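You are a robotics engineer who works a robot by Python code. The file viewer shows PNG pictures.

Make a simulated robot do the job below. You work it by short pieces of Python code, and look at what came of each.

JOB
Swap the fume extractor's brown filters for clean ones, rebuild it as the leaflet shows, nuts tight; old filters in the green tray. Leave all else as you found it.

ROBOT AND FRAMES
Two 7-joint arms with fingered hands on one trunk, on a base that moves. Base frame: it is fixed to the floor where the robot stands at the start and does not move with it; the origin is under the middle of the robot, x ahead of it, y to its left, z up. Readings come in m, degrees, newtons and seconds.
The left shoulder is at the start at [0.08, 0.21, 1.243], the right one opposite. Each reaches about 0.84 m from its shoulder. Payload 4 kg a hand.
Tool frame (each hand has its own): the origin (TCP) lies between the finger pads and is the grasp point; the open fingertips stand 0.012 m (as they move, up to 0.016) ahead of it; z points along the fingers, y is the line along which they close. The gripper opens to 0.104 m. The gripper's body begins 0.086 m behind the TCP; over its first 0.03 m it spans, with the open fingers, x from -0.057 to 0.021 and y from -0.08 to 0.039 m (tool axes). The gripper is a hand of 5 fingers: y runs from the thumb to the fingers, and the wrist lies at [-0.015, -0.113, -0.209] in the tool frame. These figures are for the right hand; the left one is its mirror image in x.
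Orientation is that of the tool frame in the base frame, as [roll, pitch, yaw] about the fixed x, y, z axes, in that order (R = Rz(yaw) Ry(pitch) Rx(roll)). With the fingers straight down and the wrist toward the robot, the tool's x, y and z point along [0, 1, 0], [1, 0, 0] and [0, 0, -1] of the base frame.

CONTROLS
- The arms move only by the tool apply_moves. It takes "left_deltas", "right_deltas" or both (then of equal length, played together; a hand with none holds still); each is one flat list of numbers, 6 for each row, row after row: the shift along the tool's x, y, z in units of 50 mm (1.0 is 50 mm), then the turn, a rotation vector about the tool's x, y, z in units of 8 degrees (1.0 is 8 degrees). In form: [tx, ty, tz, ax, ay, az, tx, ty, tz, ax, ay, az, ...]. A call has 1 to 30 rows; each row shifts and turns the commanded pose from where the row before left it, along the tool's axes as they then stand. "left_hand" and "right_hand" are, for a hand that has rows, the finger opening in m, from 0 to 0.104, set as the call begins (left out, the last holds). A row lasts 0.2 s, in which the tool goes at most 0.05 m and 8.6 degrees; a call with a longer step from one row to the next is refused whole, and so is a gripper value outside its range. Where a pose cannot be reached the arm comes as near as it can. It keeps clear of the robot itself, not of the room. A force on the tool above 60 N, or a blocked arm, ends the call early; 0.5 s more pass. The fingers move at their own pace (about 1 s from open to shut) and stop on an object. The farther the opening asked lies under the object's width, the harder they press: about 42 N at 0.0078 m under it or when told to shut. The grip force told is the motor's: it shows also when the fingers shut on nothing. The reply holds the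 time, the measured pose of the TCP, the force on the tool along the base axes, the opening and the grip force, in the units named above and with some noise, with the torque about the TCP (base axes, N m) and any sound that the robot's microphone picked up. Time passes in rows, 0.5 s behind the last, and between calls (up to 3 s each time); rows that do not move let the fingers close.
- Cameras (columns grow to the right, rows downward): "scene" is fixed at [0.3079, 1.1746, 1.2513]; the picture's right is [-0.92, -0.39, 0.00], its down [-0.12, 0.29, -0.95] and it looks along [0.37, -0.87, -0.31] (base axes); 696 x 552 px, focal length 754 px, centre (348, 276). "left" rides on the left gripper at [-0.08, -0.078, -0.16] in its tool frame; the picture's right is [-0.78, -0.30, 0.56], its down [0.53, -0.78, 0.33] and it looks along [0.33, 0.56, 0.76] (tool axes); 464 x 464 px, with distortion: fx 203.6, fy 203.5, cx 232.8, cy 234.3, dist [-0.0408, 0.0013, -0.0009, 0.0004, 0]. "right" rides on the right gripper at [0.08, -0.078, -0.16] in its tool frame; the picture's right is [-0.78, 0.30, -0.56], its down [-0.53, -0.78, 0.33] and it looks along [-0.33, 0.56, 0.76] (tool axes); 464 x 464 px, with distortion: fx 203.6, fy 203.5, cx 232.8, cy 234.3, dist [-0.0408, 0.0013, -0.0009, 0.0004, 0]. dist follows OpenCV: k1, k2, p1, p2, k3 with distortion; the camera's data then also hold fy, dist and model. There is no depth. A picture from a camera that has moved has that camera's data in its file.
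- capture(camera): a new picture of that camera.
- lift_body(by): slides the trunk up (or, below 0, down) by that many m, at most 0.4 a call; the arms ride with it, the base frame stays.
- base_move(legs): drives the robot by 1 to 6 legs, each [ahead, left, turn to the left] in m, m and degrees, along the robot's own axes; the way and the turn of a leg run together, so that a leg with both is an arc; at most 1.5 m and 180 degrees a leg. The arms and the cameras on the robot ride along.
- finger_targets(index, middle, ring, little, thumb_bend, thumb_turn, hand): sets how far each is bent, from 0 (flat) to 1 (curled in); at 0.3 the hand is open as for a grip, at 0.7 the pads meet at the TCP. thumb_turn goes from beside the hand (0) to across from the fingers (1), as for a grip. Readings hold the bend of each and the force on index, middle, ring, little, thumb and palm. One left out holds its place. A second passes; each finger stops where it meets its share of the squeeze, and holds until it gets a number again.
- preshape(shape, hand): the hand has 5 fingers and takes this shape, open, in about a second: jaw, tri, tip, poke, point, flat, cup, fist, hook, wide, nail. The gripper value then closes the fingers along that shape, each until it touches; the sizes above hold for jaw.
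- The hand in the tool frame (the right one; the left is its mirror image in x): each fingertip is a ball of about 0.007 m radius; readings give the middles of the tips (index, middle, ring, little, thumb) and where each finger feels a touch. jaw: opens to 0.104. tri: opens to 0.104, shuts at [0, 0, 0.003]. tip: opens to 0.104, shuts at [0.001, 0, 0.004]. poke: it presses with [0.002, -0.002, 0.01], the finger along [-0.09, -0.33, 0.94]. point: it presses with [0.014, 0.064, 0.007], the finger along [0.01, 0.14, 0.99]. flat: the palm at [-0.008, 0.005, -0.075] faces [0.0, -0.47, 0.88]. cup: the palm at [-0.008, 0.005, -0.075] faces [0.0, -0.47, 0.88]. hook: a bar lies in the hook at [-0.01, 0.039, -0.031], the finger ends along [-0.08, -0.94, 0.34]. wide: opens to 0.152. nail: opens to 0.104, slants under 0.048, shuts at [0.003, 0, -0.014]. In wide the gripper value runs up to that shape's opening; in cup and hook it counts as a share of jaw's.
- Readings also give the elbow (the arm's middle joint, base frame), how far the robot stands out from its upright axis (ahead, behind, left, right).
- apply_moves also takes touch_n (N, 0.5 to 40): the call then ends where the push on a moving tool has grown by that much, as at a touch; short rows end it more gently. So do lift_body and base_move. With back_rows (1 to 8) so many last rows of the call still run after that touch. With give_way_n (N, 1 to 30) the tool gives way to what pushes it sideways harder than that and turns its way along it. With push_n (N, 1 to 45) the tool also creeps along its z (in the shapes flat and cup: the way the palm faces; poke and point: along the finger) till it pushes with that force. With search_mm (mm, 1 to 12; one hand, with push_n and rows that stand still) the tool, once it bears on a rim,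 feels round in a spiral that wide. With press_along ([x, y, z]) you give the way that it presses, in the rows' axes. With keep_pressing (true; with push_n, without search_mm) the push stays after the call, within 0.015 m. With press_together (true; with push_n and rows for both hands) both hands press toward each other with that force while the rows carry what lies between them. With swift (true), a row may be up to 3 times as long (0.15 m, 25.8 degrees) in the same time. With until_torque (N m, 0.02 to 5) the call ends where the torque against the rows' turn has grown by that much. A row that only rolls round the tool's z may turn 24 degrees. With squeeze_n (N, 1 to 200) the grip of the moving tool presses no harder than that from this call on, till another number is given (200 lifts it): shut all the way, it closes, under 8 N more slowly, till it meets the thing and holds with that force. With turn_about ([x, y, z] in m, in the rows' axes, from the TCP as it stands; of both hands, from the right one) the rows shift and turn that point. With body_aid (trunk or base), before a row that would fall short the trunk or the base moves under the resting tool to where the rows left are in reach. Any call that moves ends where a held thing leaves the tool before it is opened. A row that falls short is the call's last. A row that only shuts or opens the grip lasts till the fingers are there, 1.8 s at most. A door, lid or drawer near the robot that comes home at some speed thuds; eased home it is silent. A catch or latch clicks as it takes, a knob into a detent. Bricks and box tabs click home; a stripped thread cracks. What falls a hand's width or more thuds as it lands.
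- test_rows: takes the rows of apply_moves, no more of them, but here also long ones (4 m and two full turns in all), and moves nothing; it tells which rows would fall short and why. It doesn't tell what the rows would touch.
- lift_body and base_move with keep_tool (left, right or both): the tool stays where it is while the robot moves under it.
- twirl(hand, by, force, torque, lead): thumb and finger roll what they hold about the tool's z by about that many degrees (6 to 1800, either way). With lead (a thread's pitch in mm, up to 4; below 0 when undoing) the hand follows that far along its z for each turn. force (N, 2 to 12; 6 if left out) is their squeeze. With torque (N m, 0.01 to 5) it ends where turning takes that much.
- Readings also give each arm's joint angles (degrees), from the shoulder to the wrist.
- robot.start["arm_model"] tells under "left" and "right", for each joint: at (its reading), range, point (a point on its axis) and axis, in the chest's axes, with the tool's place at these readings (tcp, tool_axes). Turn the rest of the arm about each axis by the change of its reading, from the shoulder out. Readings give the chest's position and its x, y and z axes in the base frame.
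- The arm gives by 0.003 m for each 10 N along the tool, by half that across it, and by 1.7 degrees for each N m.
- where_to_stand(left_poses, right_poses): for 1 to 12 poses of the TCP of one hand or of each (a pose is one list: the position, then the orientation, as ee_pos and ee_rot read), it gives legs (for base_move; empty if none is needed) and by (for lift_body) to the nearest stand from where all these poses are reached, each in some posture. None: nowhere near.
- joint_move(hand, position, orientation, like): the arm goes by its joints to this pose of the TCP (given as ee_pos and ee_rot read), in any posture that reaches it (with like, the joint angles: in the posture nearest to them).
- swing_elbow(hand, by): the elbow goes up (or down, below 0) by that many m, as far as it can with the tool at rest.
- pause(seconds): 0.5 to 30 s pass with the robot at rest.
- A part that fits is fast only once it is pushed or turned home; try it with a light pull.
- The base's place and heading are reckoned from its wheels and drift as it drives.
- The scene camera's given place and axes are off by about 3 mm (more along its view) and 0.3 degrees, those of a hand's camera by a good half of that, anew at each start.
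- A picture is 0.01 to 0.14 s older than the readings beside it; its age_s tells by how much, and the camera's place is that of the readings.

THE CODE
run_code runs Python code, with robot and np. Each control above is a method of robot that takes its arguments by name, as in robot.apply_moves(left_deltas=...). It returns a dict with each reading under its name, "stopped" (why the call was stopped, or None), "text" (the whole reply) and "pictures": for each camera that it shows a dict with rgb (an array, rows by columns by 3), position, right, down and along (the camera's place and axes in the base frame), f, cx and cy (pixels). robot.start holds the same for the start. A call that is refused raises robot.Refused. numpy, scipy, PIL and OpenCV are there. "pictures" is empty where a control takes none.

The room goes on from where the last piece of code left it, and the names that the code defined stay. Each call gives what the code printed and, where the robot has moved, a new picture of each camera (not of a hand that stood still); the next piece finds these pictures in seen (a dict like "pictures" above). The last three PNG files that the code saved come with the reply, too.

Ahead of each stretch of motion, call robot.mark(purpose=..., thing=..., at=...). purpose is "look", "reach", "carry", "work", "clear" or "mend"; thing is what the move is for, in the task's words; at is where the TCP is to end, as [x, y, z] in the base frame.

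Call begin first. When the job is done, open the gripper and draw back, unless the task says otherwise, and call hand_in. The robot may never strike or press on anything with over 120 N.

Request:
begin()

```text
The code runs in /workdir/runs/start0.
time_s: 0.0
left_ee_pos: [0.3758, 0.3925, 1.1465]
left_ee_rot: [-179.9, 0.1, 90.0]
left_contact_force: [-0.1, 0.1, 0.3]
left_ft_torque: [0.0, 0.0, -0.02]
left_gripper_width: 0.1037
left_grasp_force: 0.0
left_shape: jaw
left_bend: [0.3, 0.3, 0.3, 0.3, 0.3, 0.97]
left_finger forces: [0.0, 0.0, 0.0, 0.0, 0.0, 0.0]
left_fingertips: [[-0.0059, 0.0579, 0.0031], [0.0113, 0.058, 0.0041], [0.0284, 0.0608, -0.0003], [0.042, 0.0567, -0.0189], [0.0002, -0.0589, 0.002]]
left_joint angles: [-98.4, -66.5, 142.1, 115.1, 72.5, -109.6, 11.3]
left_elbow: [0.1081, 0.4746, 1.107]
right_ee_pos: [0.4209, 0.0805, 1.1635]
right_ee_rot: [-179.9, 0.1, 90.0]
right_contact_force: [-0.4, 0.3, -1.0]
right_ft_torque: [-0.02, -0.04, -0.01]
right_gripper_width: 0.1037
right_grasp_force: 0.1
right_shape: jaw
right_bend: [0.3, 0.3, 0.3, 0.3, 0.3, 0.97]
right_finger forces: [0.0, 0.0, 0.0, 0.0, 0.1, 0.0]
right_fingertips: [[0.0066, 0.0576, 0.0025], [-0.011, 0.0598, 0.0042], [-0.0284, 0.0589, -0.0002], [-0.0433, 0.0571, -0.0191], [-0.0002, -0.0589, 0.0026]]
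right_joint angles: [-67.2, 65.7, 21.4, 94.7, -55.7, -115.3, 9.1]
right_elbow: [0.1758, 0.037, 1.1005]
trunk travel left (down, up): [-0.618, 0.222]
robot x, y, heading: [0.0001, 0.0012, 0.2]
stands out: [0.497, 0.27, 0.546, 0.293]
chest position: [0.0023, 0.0027, 1.2424]
chest axes: [[1.0, 0.0, -0.0018], [0.0, 1.0, -0.002], [0.0018, 0.002, 1.0]]
at 0 s; pictures: scene, right, left
```

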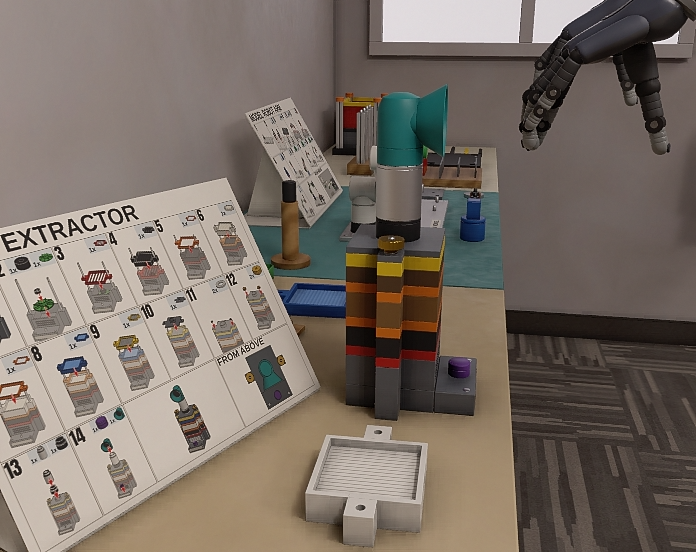

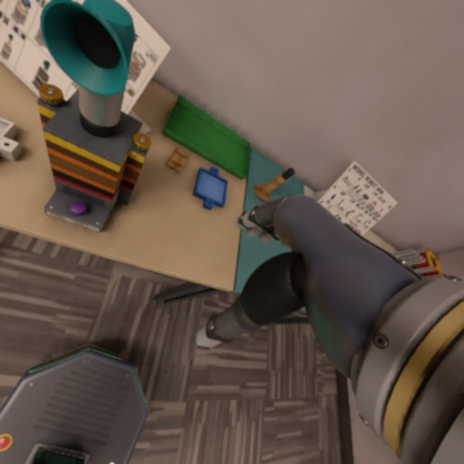

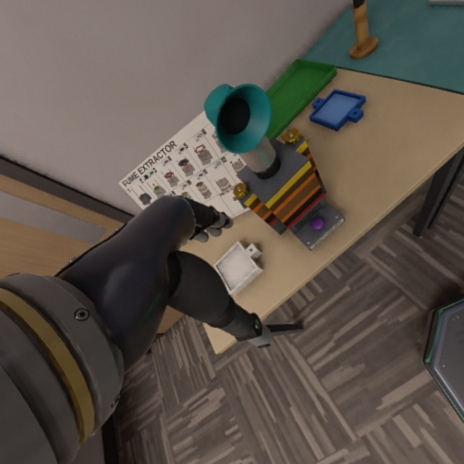

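```python
import numpy as np, cv2, os, pprint
from PIL import Image
S=robot.start
print(S.keys())
print(os.getcwd(), os.listdir('.'))
for k,p in S['pictures'].items():
    print(k,{a:(b if a!='rgb' else b.shape) for a,b in p.items()})
pprint.pprint(S['arm_model'])
def crop(p,x0,y0,x1,y1,s,name):
    im=Image.fromarray(p['rgb'] if isinstance(p,dict) else p).crop((x0,y0,x1,y1))
    im=im.resize((int(im.width*s),int(im.height*s)),Image.LANCZOS)
    im.save(name)
P0=S['pictures']
crop(P0['scene'],0,170,330,552,3.5,'a.png')
crop(P0['scene'],270,70,520,552,3,'b.png')
```

```text
dict_keys(['stopped', 'text', 'time_s', 'left_ee_pos', 'left_ee_rot', 'left_contact_force', 'left_ft_torque', 'left_gripper_width', 'left_grasp_force', 'left_shape', 'left_bend', 'left_finger forces', 'left_fingertips', 'left_joint angles', 'left_elbow', 'right_ee_pos', 'right_ee_rot', 'right_contact_force', 'right_ft_torque', 'right_gripper_width', 'right_grasp_force', 'right_shape', 'right_bend', 'right_finger forces', 'right_fingertips', 'right_joint angles', 'right_elbow', 'trunk travel left (down, up)', 'robot x, y, heading', 'stands out', 'chest position', 'chest axes', 'pictures', 'arm_model'])
/workdir/runs/start0 ['now.json', '.link', '.new', '.mark', '.shown', 'printed.txt', 'pics']
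scene {'position': array([0.3079, 1.1746, 1.2513]), 'right': array([-0.9206, -0.3905,  0.    ]), 'down': array([-0.1221,  0.288 , -0.9498]), 'along': array([ 0.3709, -0.8744, -0.3128]), 'f': 754.1, 'cx': 348.0, 'cy': 276.0, 'age_s': 0.088, 'rgb': (552, 696, 3)}
right {'position': array([0.3429, 0.1607, 1.3227]), 'right': array([ 0.2958, -0.7762,  0.5568]), 'down': array([-0.7766, -0.5348, -0.3329]), 'along': array([ 0.5562, -0.3339, -0.761 ]), 'f': 203.6, 'cx': 232.8, 'cy': 234.3, 'fy': 203.5, 'dist': array([-0.0408,  0.0013, -0.0009,  0.0004,  0.    ]), 'model': 'radial', 'age_s': 0.094, 'rgb': (464, 464, 3)}
left {'position': array([0.2978, 0.3123, 1.3076]), 'right': array([-0.2958, -0.7768, -0.556 ]), 'down': array([-0.7777,  0.5338, -0.332 ]), 'along': array([ 0.5546,  0.3342, -0.762 ]), 'f': 203.6, 'cx': 232.8, 'cy': 234.3, 'fy': 203.5, 'dist': array([-0.0408,  0.0013, -0.0009,  0.0004,  0.    ]), 'model': 'radial', 'age_s': 0.105, 'rgb': (464, 464, 3)}
{'left': {'at': [-98.43, -66.54, 142.06, 115.06, 72.46, -109.62, 11.32],
          'axis': [[-0.0018, -0.002, 1.0],
                   [-0.9892, 0.1465, -0.0015],
                   [-0.1351, -0.9082, 0.396],
                   [0.7453, -0.3565, -0.5634],
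                   [-0.5342, 0.1864, -0.8246],
                   [-0.1559, -0.9804, -0.1206],
                   [-0.6032, -0.0022, 0.7976]],
          'point': [[0.0777, 0.2074, 0.0707],
                    [0.0778, 0.2075, 0.0007],
                    [0.0899, 0.2892, -0.035],
                    [0.1053, 0.4756, -0.1326],
                    [0.1486, 0.4394, -0.0525],
                    [0.2575, 0.4014, 0.1158],
                    [0.2998, 0.4015, 0.0599]],
          'range': [[-107.0, 107.0],
                    [-66.0, 124.0],
                    [-147.0, 147.0],
                    [2.0, 147.0],
                    [-164.0, 164.0],
                    [-115.0, 115.0],
                    [-172.0, 172.0]],
          'slides': [False, False, False, False, False, False, False],
          'tcp': [0.3714, 0.3869, -0.0933],
          'tool_axes': [[-0.0006, 1.0, 0.0023],
                        [1.0, 0.0006, 0.0018],
                        [0.0018, 0.0023, -1.0]]},
 'right': {'at': [-67.17, 65.71, 21.43, 94.69, -55.74, -115.33, 9.08],
           'axis': [[0.0018, 0.002, -1.0],
                    [0.9217, -0.388, 0.0009],
                    [0.3544, 0.8409, -0.409],
                    [0.8002, -0.499, -0.3325],
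                    [0.4531, 0.14, 0.8804],
                    [0.1258, -0.9878, 0.0923],
                    [0.6038, 0.0024, -0.7971]],
           'point': [[0.0777, -0.2126, 0.0698],
                     [0.0778, -0.2125, -0.0002],
                     [0.1097, -0.1368, -0.037],
                     [0.1744, 0.0356, -0.1399],
                     [0.2101, 0.0319, -0.0486],
                     [0.3025, 0.0605, 0.131],
                     [0.3448, 0.0606, 0.0752]],
           'range': [[-107.0, 107.0],
                     [-66.0, 124.0],
                     [-147.0, 147.0],
                     [2.0, 147.0],
                     [-164.0, 164.0],
                     [-115.0, 115.0],
                     [-172.0, 172.0]],
           'slides': [False, False, False, False, False, False, False],
           'tcp': [0.4165, 0.0761, -0.0779],
           'tool_axes': [[0.0, 1.0, 0.0031],
                         [1.0, 0.0, 0.0025],
                         [0.0025, 0.0031, -1.0]]}}
at 0 s; pictures: a.png, b.png
```

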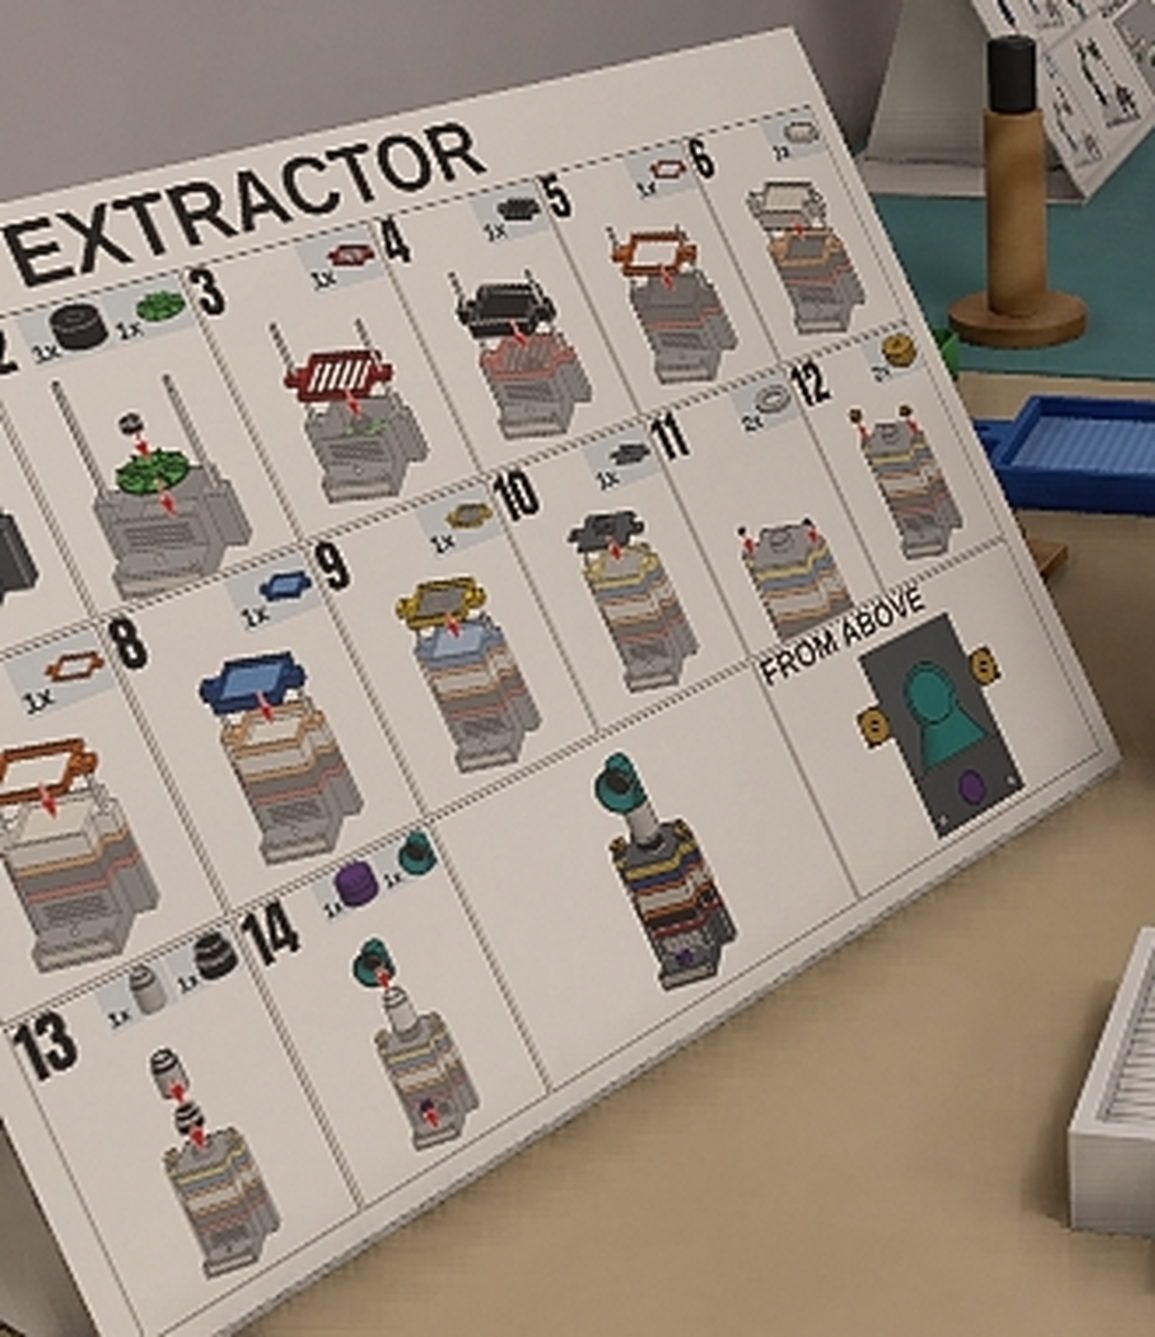

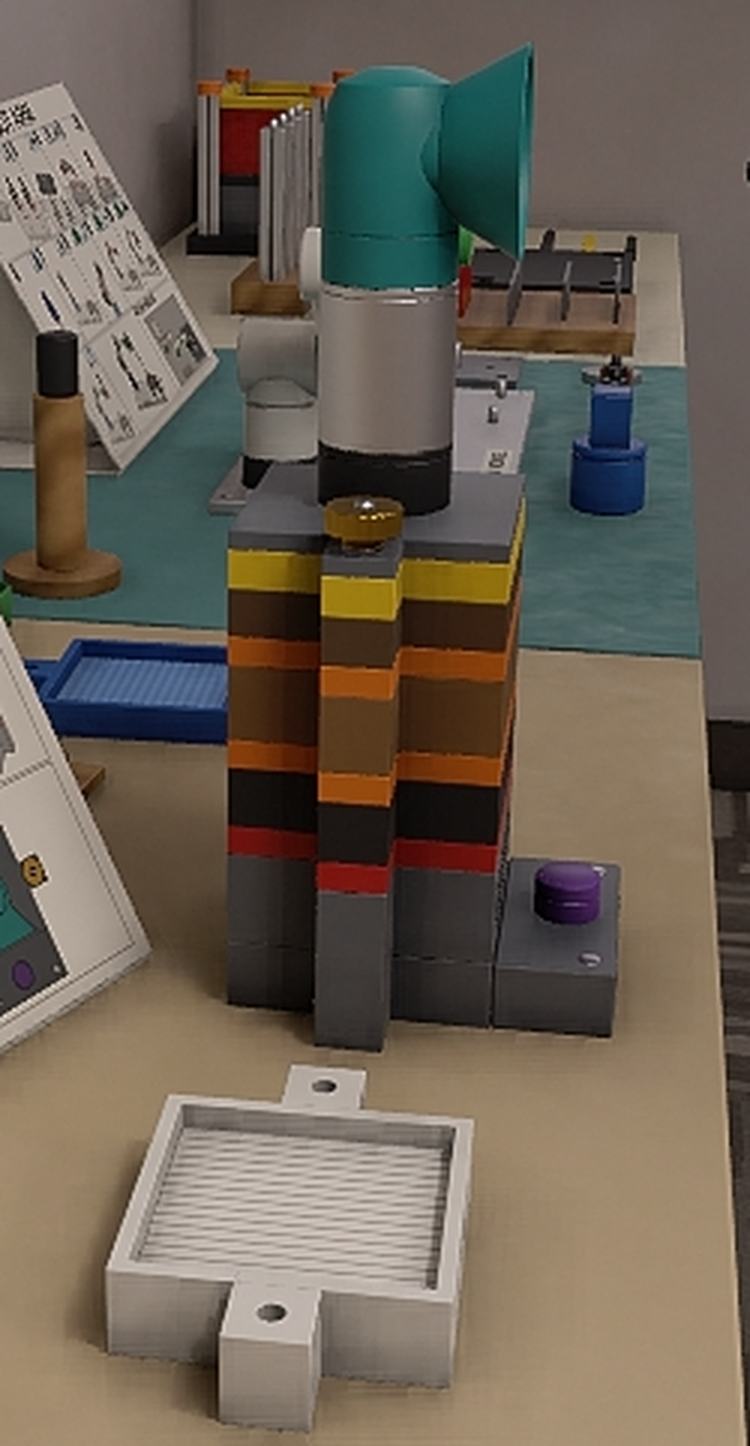

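```python
crop(P0['right'],0,0,300,300,4,'a.png')
crop(P0['left'],110,30,390,310,4,'b.png')
crop(P0['scene'],335,205,460,300,10,'c.png')
```

```text
at 0 s; pictures: a.png, b.png, c.png
```

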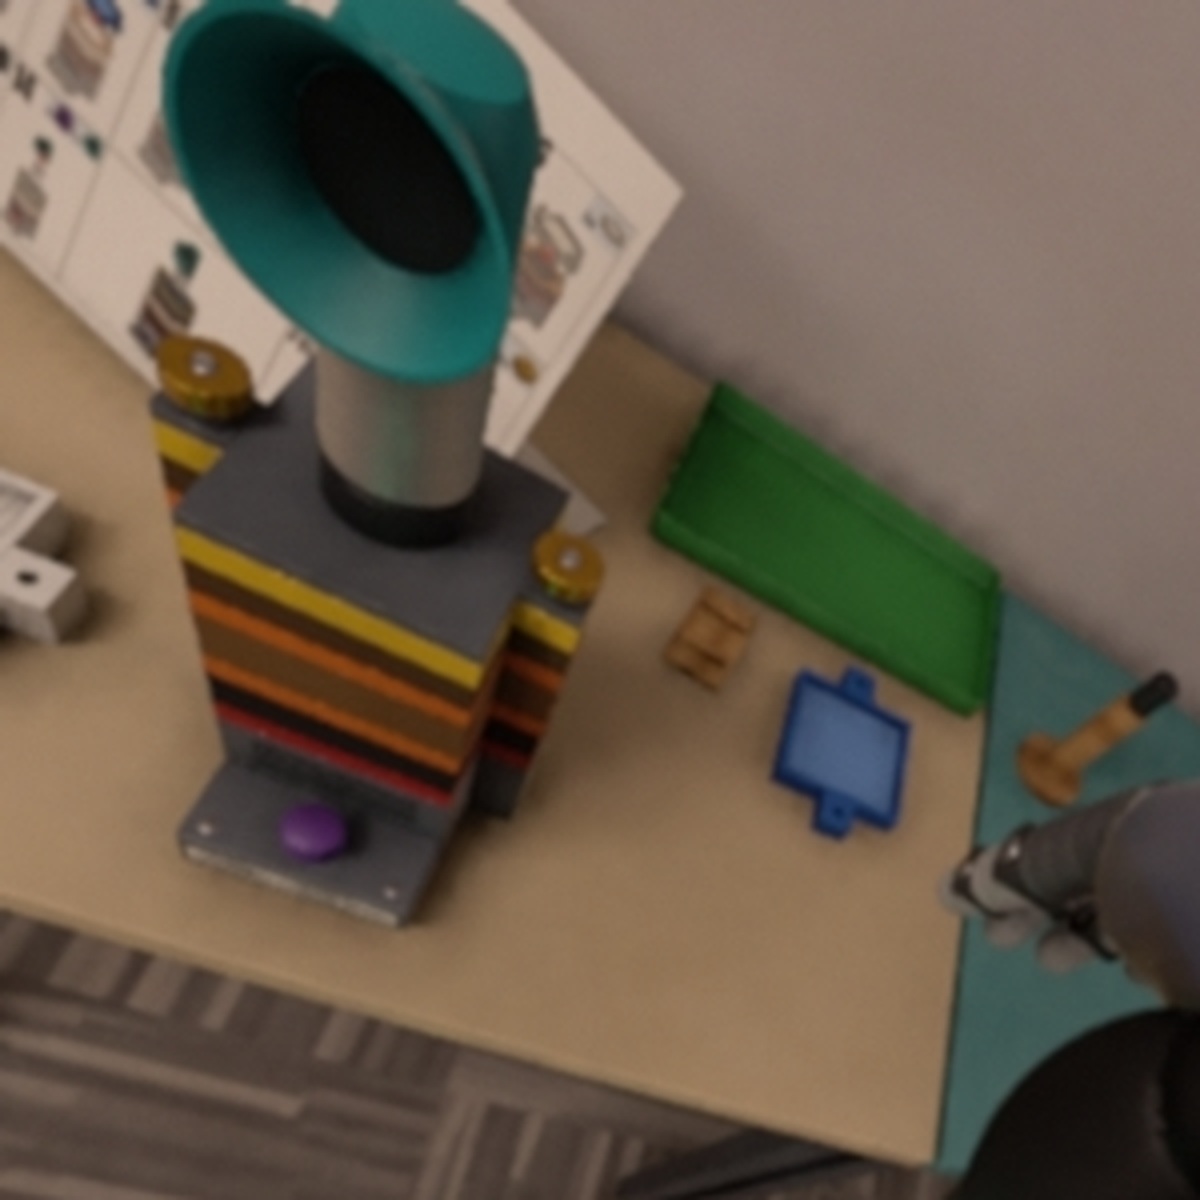

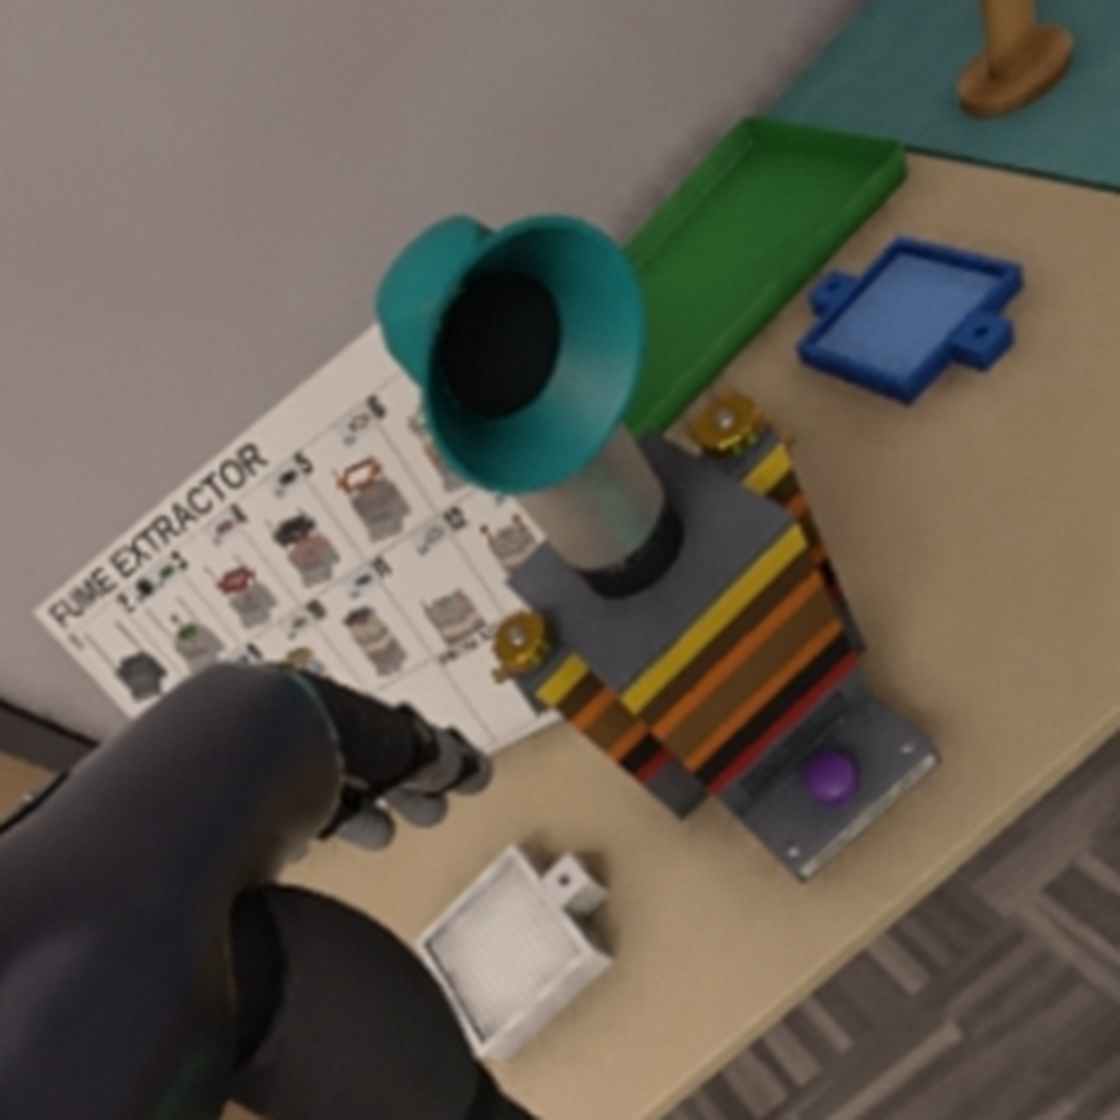

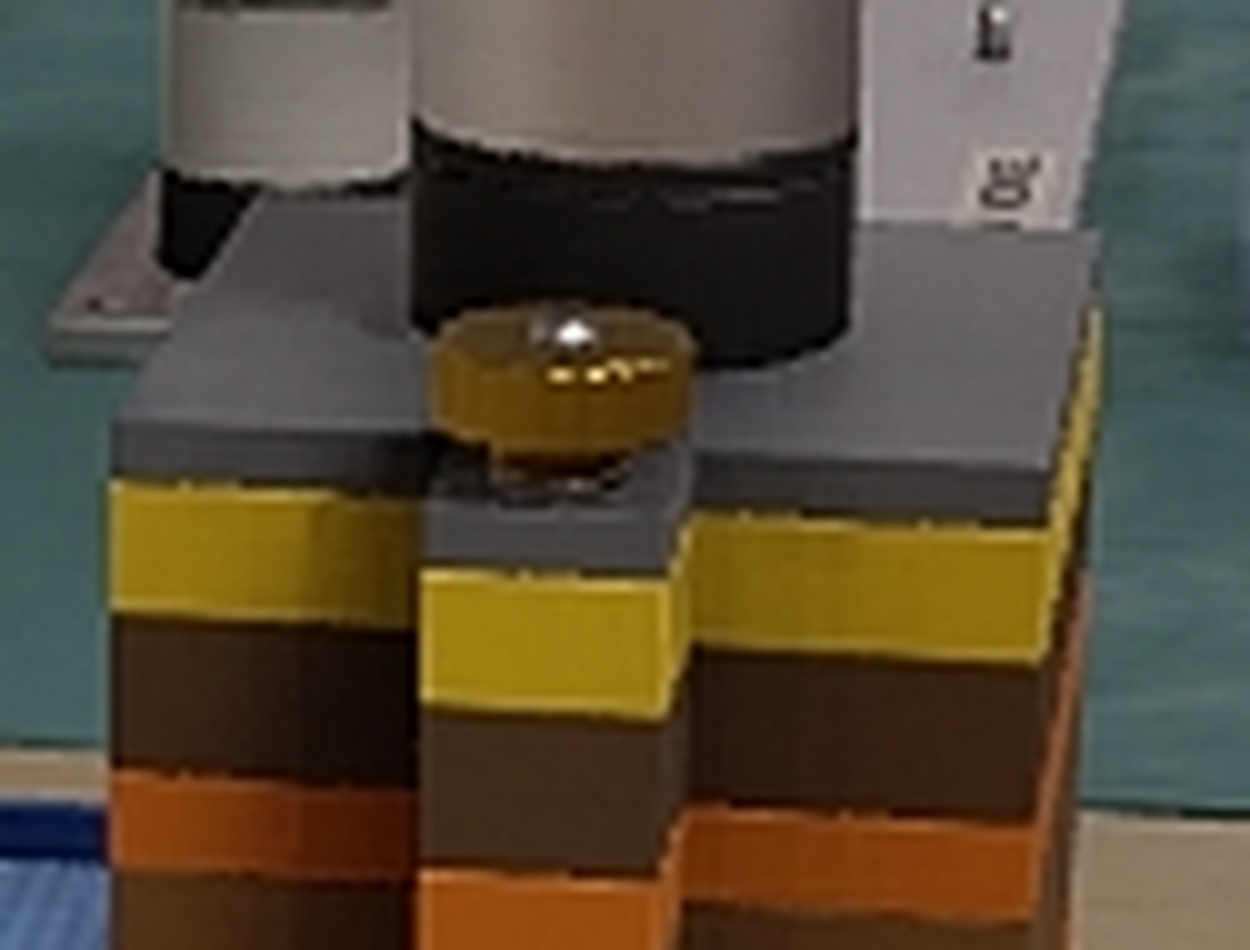

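```python
from scipy.spatial.transform import Rotation as Rot
from scipy.optimize import least_squares
np.set_printoptions(precision=4,suppress=True,linewidth=150)
def cap(cam,n=1):
    ps=[robot.capture(camera=cam)['pictures'][cam] for i in range(n)]
    p=dict(ps[-1]); p['rgb']=np.clip(np.mean([q['rgb'].astype(float) for q in ps],0)+.5,0,255).astype(np.uint8)
    for k in ['position','right','down','along']:
        p[k]=np.mean([q[k] for q in ps],0)
    return p
def Kof(p): return np.array([[p['f'],0,p['cx']],[0,p.get('fy',p['f']),p['cy']],[0,0,1.]])
def Rof(p):
    R=np.array([p['right'],p['down'],p['along']]); u,s,vt=np.linalg.svd(R); return u@vt
def ray(p,uv):
    d=p.get('dist',np.zeros(5))
    xy=cv2.undistortPointsIter(np.array([[uv]],float),Kof(p),np.array(d,float),None,None,(3,50,1e-9))[0,0]
    v=Rof(p).T@np.array([xy[0],xy[1],1]); return np.array(p['position']),v/np.linalg.norm(v)
def proj(p,X):
    X=np.atleast_2d(np.array(X,float)); c=(X-p['position'])@Rof(p).T
    uv,_=cv2.projectPoints(c,np.zeros(3),np.zeros(3),Kof(p),np.array(p.get('dist',np.zeros(5)),float))
    return uv[:,0,:]
def onz(p,uv,z):
    o,v=ray(p,uv); return o+v*(z-o[2])/v[2]
def tri(*obs):
    A=np.zeros((3,3));b=np.zeros(3);rs=[ray(p,uv) for p,uv in obs]
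    for o,v in rs:
        M=np.eye(3)-np.outer(v,v);A+=M;b+=M@o
    X=np.linalg.solve(A,b)
    return X,np.array([np.linalg.norm(proj(p,X)[0]-uv) for p,uv in obs])
A0={c:cap(c,6) for c in ['scene','left','right']}
def sharp(rgb,a=1.0,s=1.2):
    f=rgb.astype(float);return np.clip(f+a*(f-cv2.GaussianBlur(f,(0,0),s)),0,255).astype(np.uint8)
crop(sharp(A0['right']['rgb']),150,85,260,215,9,'a.png')
crop(A0['scene'],255,255,375,355,9,'b.png')
S_,L_,R_=A0['scene'],A0['left'],A0['right']
def px(x0,y0,s,u,v): return (x0+u/s-0.5,y0+v/s-0.5)
print('rodL',tri((S_,px(335,205,10,565,328)),(L_,px(110,30,4,518,636)),(R_,px(0,0,4,203,363))))
print('rodR',tri((L_,px(110,30,4,725,419)),(R_,px(0,0,4,569,559))))
print('white hole far',tri((S_,px(270,70,3,324,1086)),(L_,px(110,30,4,564,880)),(R_,px(0,0,4,28,578))))
print('blue hole near',tri((L_,px(110,30,4,983,331)),(R_,px(0,0,4,838,812))))
print('screw L',tri((S_,px(270,70,3,590,958)),(L_,px(110,30,4,794,850)),(R_,px(0,0,4,205,829))))
print('screw R',tri((S_,px(270,70,3,598,870)),(L_,px(110,30,4,907,748)),(R_,px(0,0,4,390,892))))
print('lid FL',tri((S_,px(335,205,10,1055,468)),(L_,px(110,30,4,619,686)),(R_,px(0,0,4,178,517))))
print('lid FR',tri((S_,px(335,205,10,1102,230)),(L_,px(110,30,4,795,517)),(R_,px(0,0,4,481,655))))
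```

```text
rodL (array([0.5876, 0.3898, 1.0245]), array([0.5267, 0.4952, 0.9842]))
rodR (array([0.6154, 0.2549, 1.0271]), array([0.1171, 0.1292]))
white hole far (array([0.5653, 0.4872, 0.8308]), array([1.04  , 0.4152, 0.1088]))
blue hole near (array([0.7535, 0.0584, 0.8267]), array([0.4269, 0.3672]))
screw L (array([0.5006, 0.3452, 0.8284]), array([0.7944, 0.2526, 0.5998]))
screw R (array([0.5196, 0.26  , 0.8288]), array([0.2554, 0.1128, 0.1004]))
lid FL (array([0.5378, 0.3611, 1.0062]), array([0.9388, 0.8378, 0.8201]))
lid FR (array([0.5613, 0.2572, 1.0064]), array([0.2179, 0.8058, 0.7671]))
at 0 s; pictures: a.png, b.png
```

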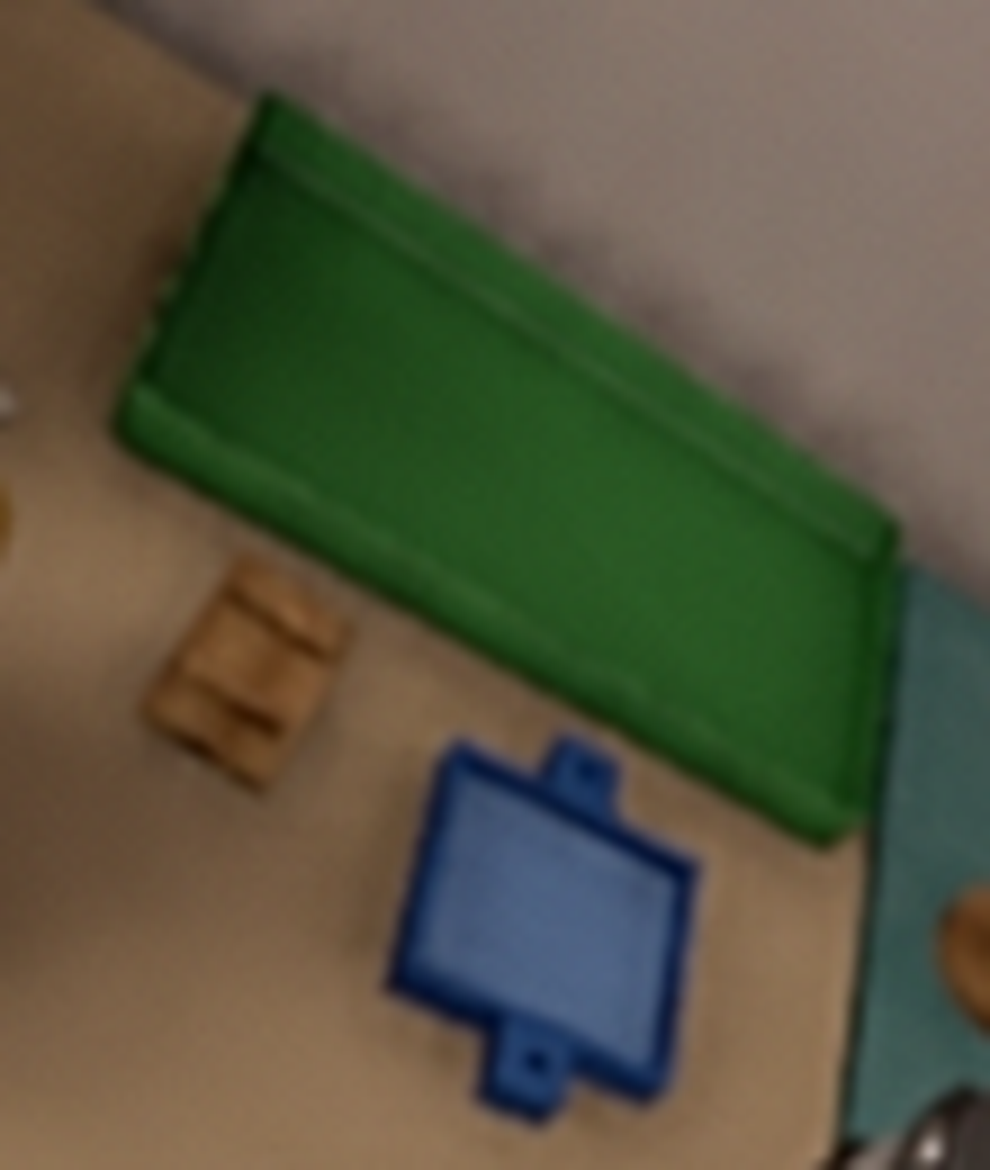

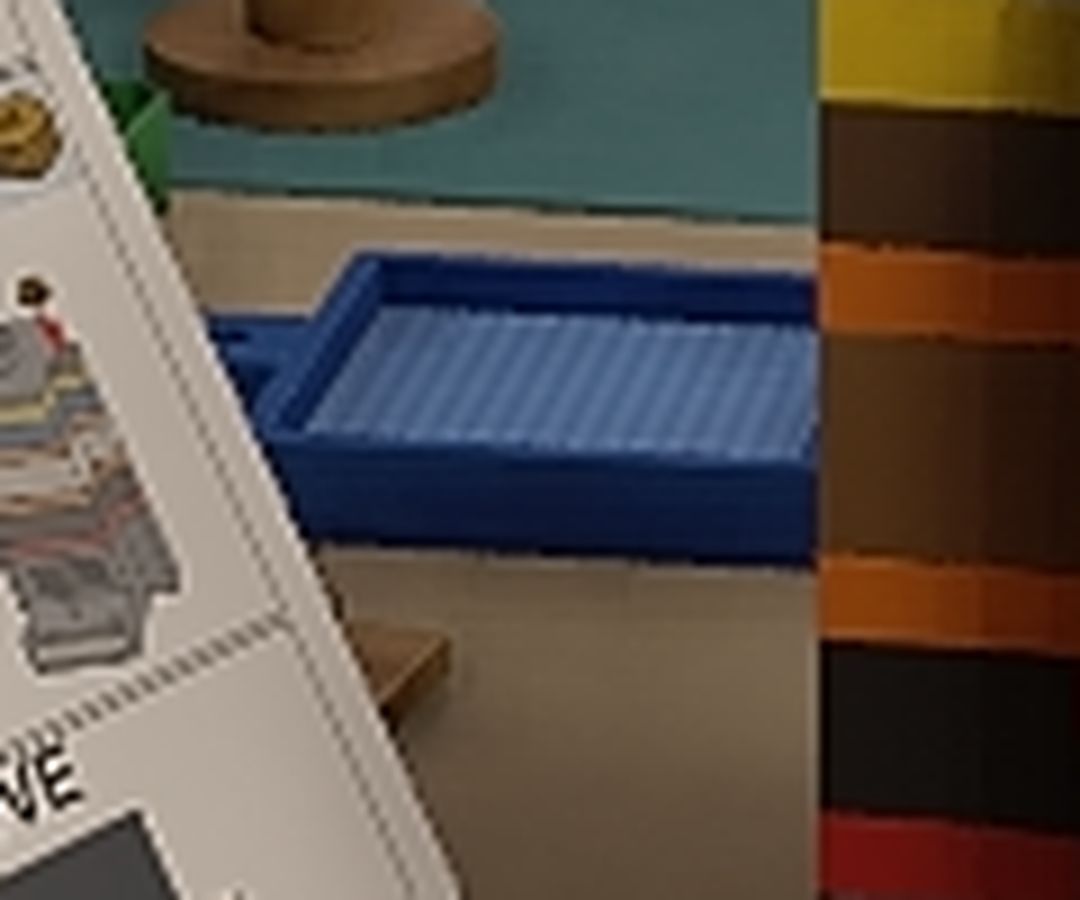

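```python
from PIL import ImageDraw
def view(p,x0,y0,x1,y1,s,name,lines=None,pts=None,grid=10,sh=0,gain=1.0):
    rgb=p['rgb']
    if sh: rgb=sharp(rgb,sh)
    if gain!=1: rgb=(255*(rgb/255.)**(1/gain)).astype(np.uint8)
    im=Image.fromarray(rgb).crop((x0,y0,x1,y1)); im=im.resize((int(im.width*s),int(im.height*s)),Image.BICUBIC)
    d=ImageDraw.Draw(im)
    f=lambda uv:((uv[0]-x0+.5)*s,(uv[1]-y0+.5)*s)
    if grid:
        for x in range((x0//grid+1)*grid,x1,grid):
            X=f((x,0))[0]; d.line([(X,0),(X,8)],fill=(255,255,0)); d.text((X+2,8),str(x),fill=(255,255,0))
        for y in range((y0//grid+1)*grid,y1,grid):
            Y=f((0,y))[1]; d.line([(0,Y),(8,Y)],fill=(255,255,0)); d.text((10,Y-5),str(y),fill=(255,255,0))
    for L in (lines or []):
        uv=proj(p,L); d.line([f(q) for q in uv],fill=(0,255,255),width=1)
    for X in (pts if pts is not None else []):
        u,v=f(proj(p,X)[0]); d.line([(u-5,v),(u+5,v)],fill=(255,0,255)); d.line([(u,v-5),(u,v+5)],fill=(255,0,255))
    im.save(name)
view(S_,335,215,485,430,6,'a.png',gain=1.4)
view(S_,295,415,440,552,8,'b.png',gain=1.0)
view(S_,365,75,465,250,7,'c.png',gain=1.3)
```

```text
at 0 s; pictures: a.png, b.png, c.png
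```

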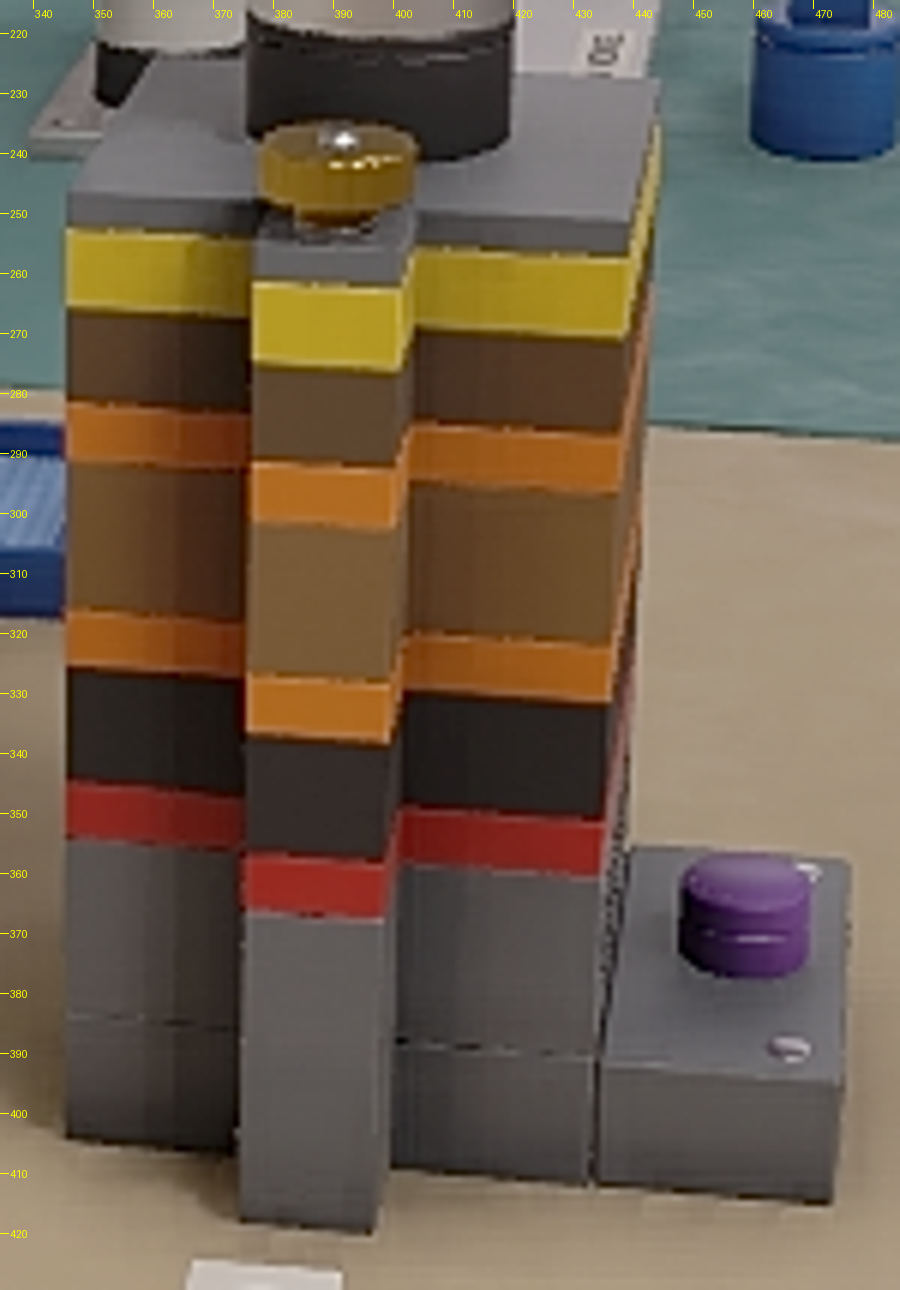

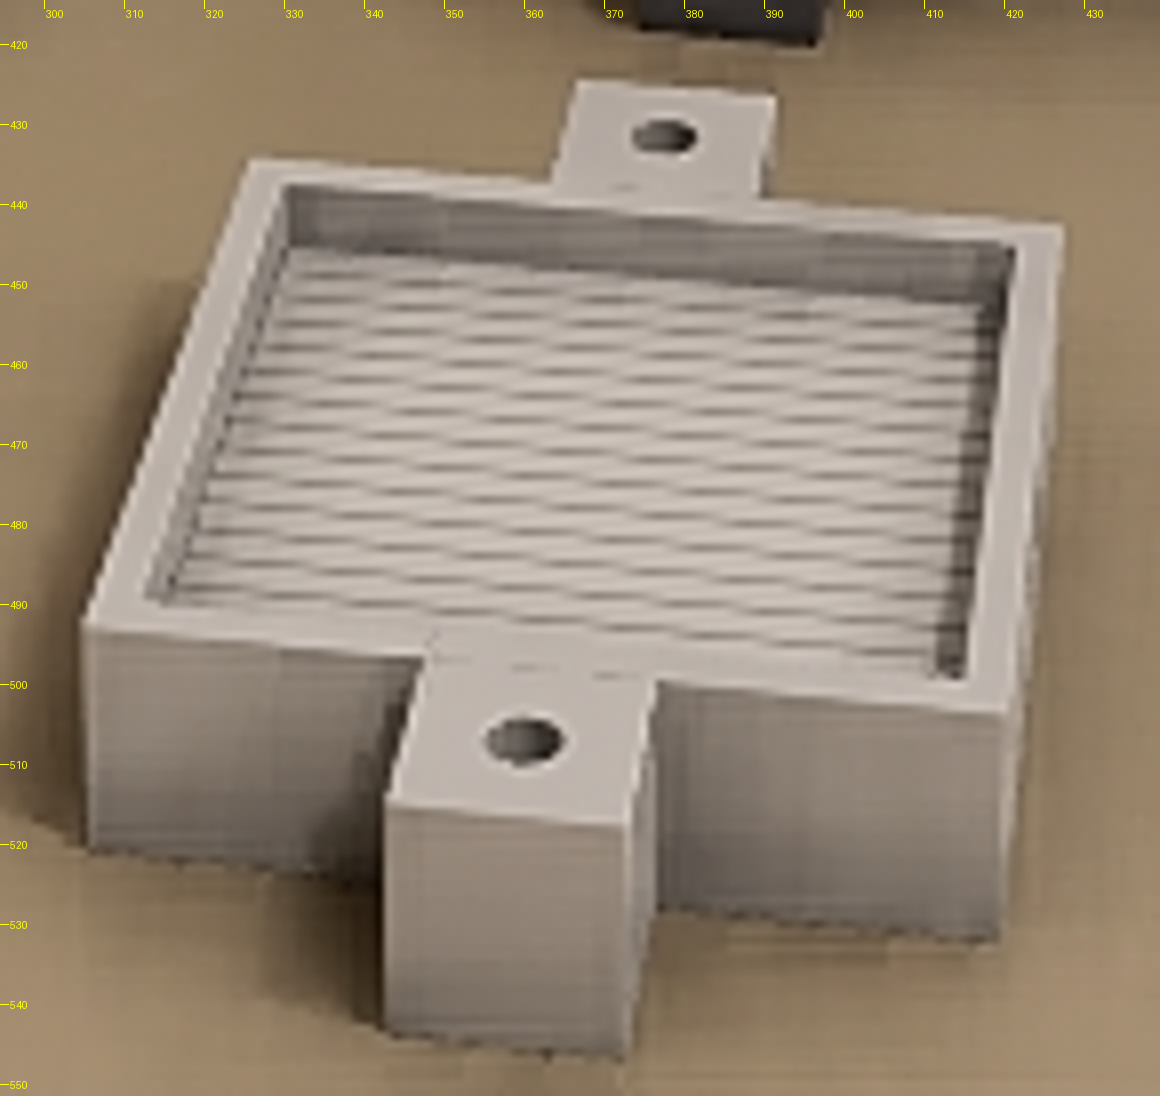

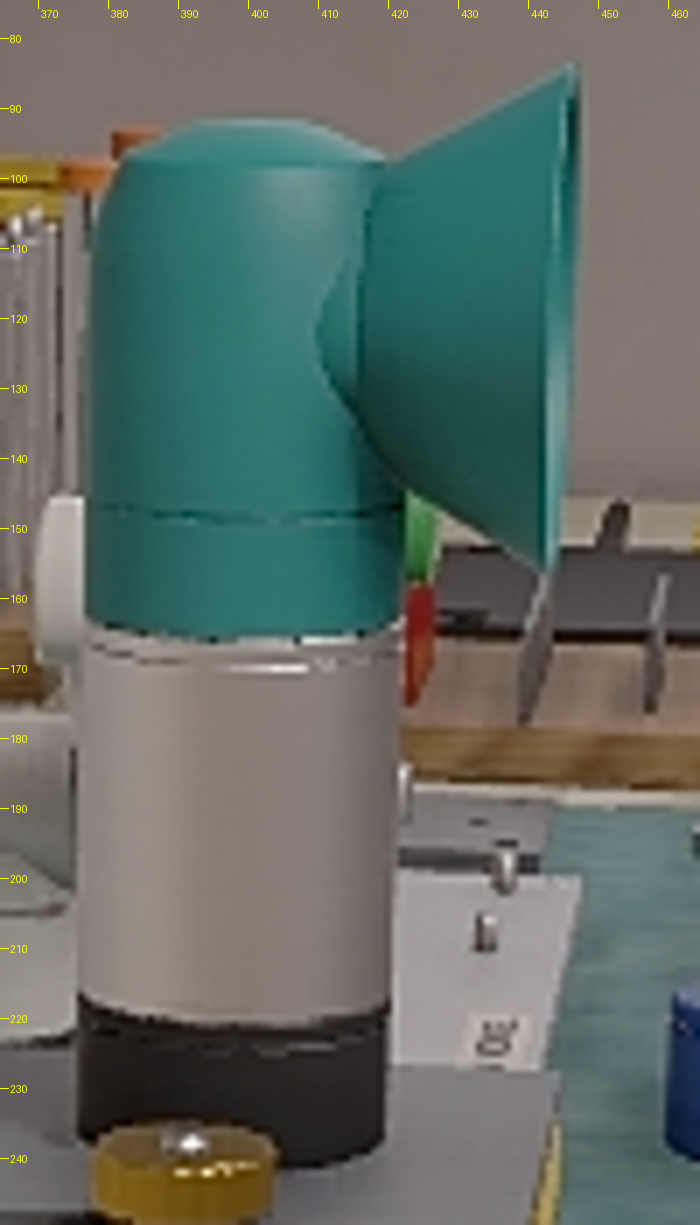

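```python
view(L_,205,115,355,305,6,'a.png',gain=1.3,sh=1)
view(R_,0,70,165,240,7,'b.png',gain=1.3,sh=1)
view(L_,255,45,375,145,9,'c.png',gain=1.3,sh=1)
```

```text
at 0 s; pictures: a.png, b.png, c.png
```

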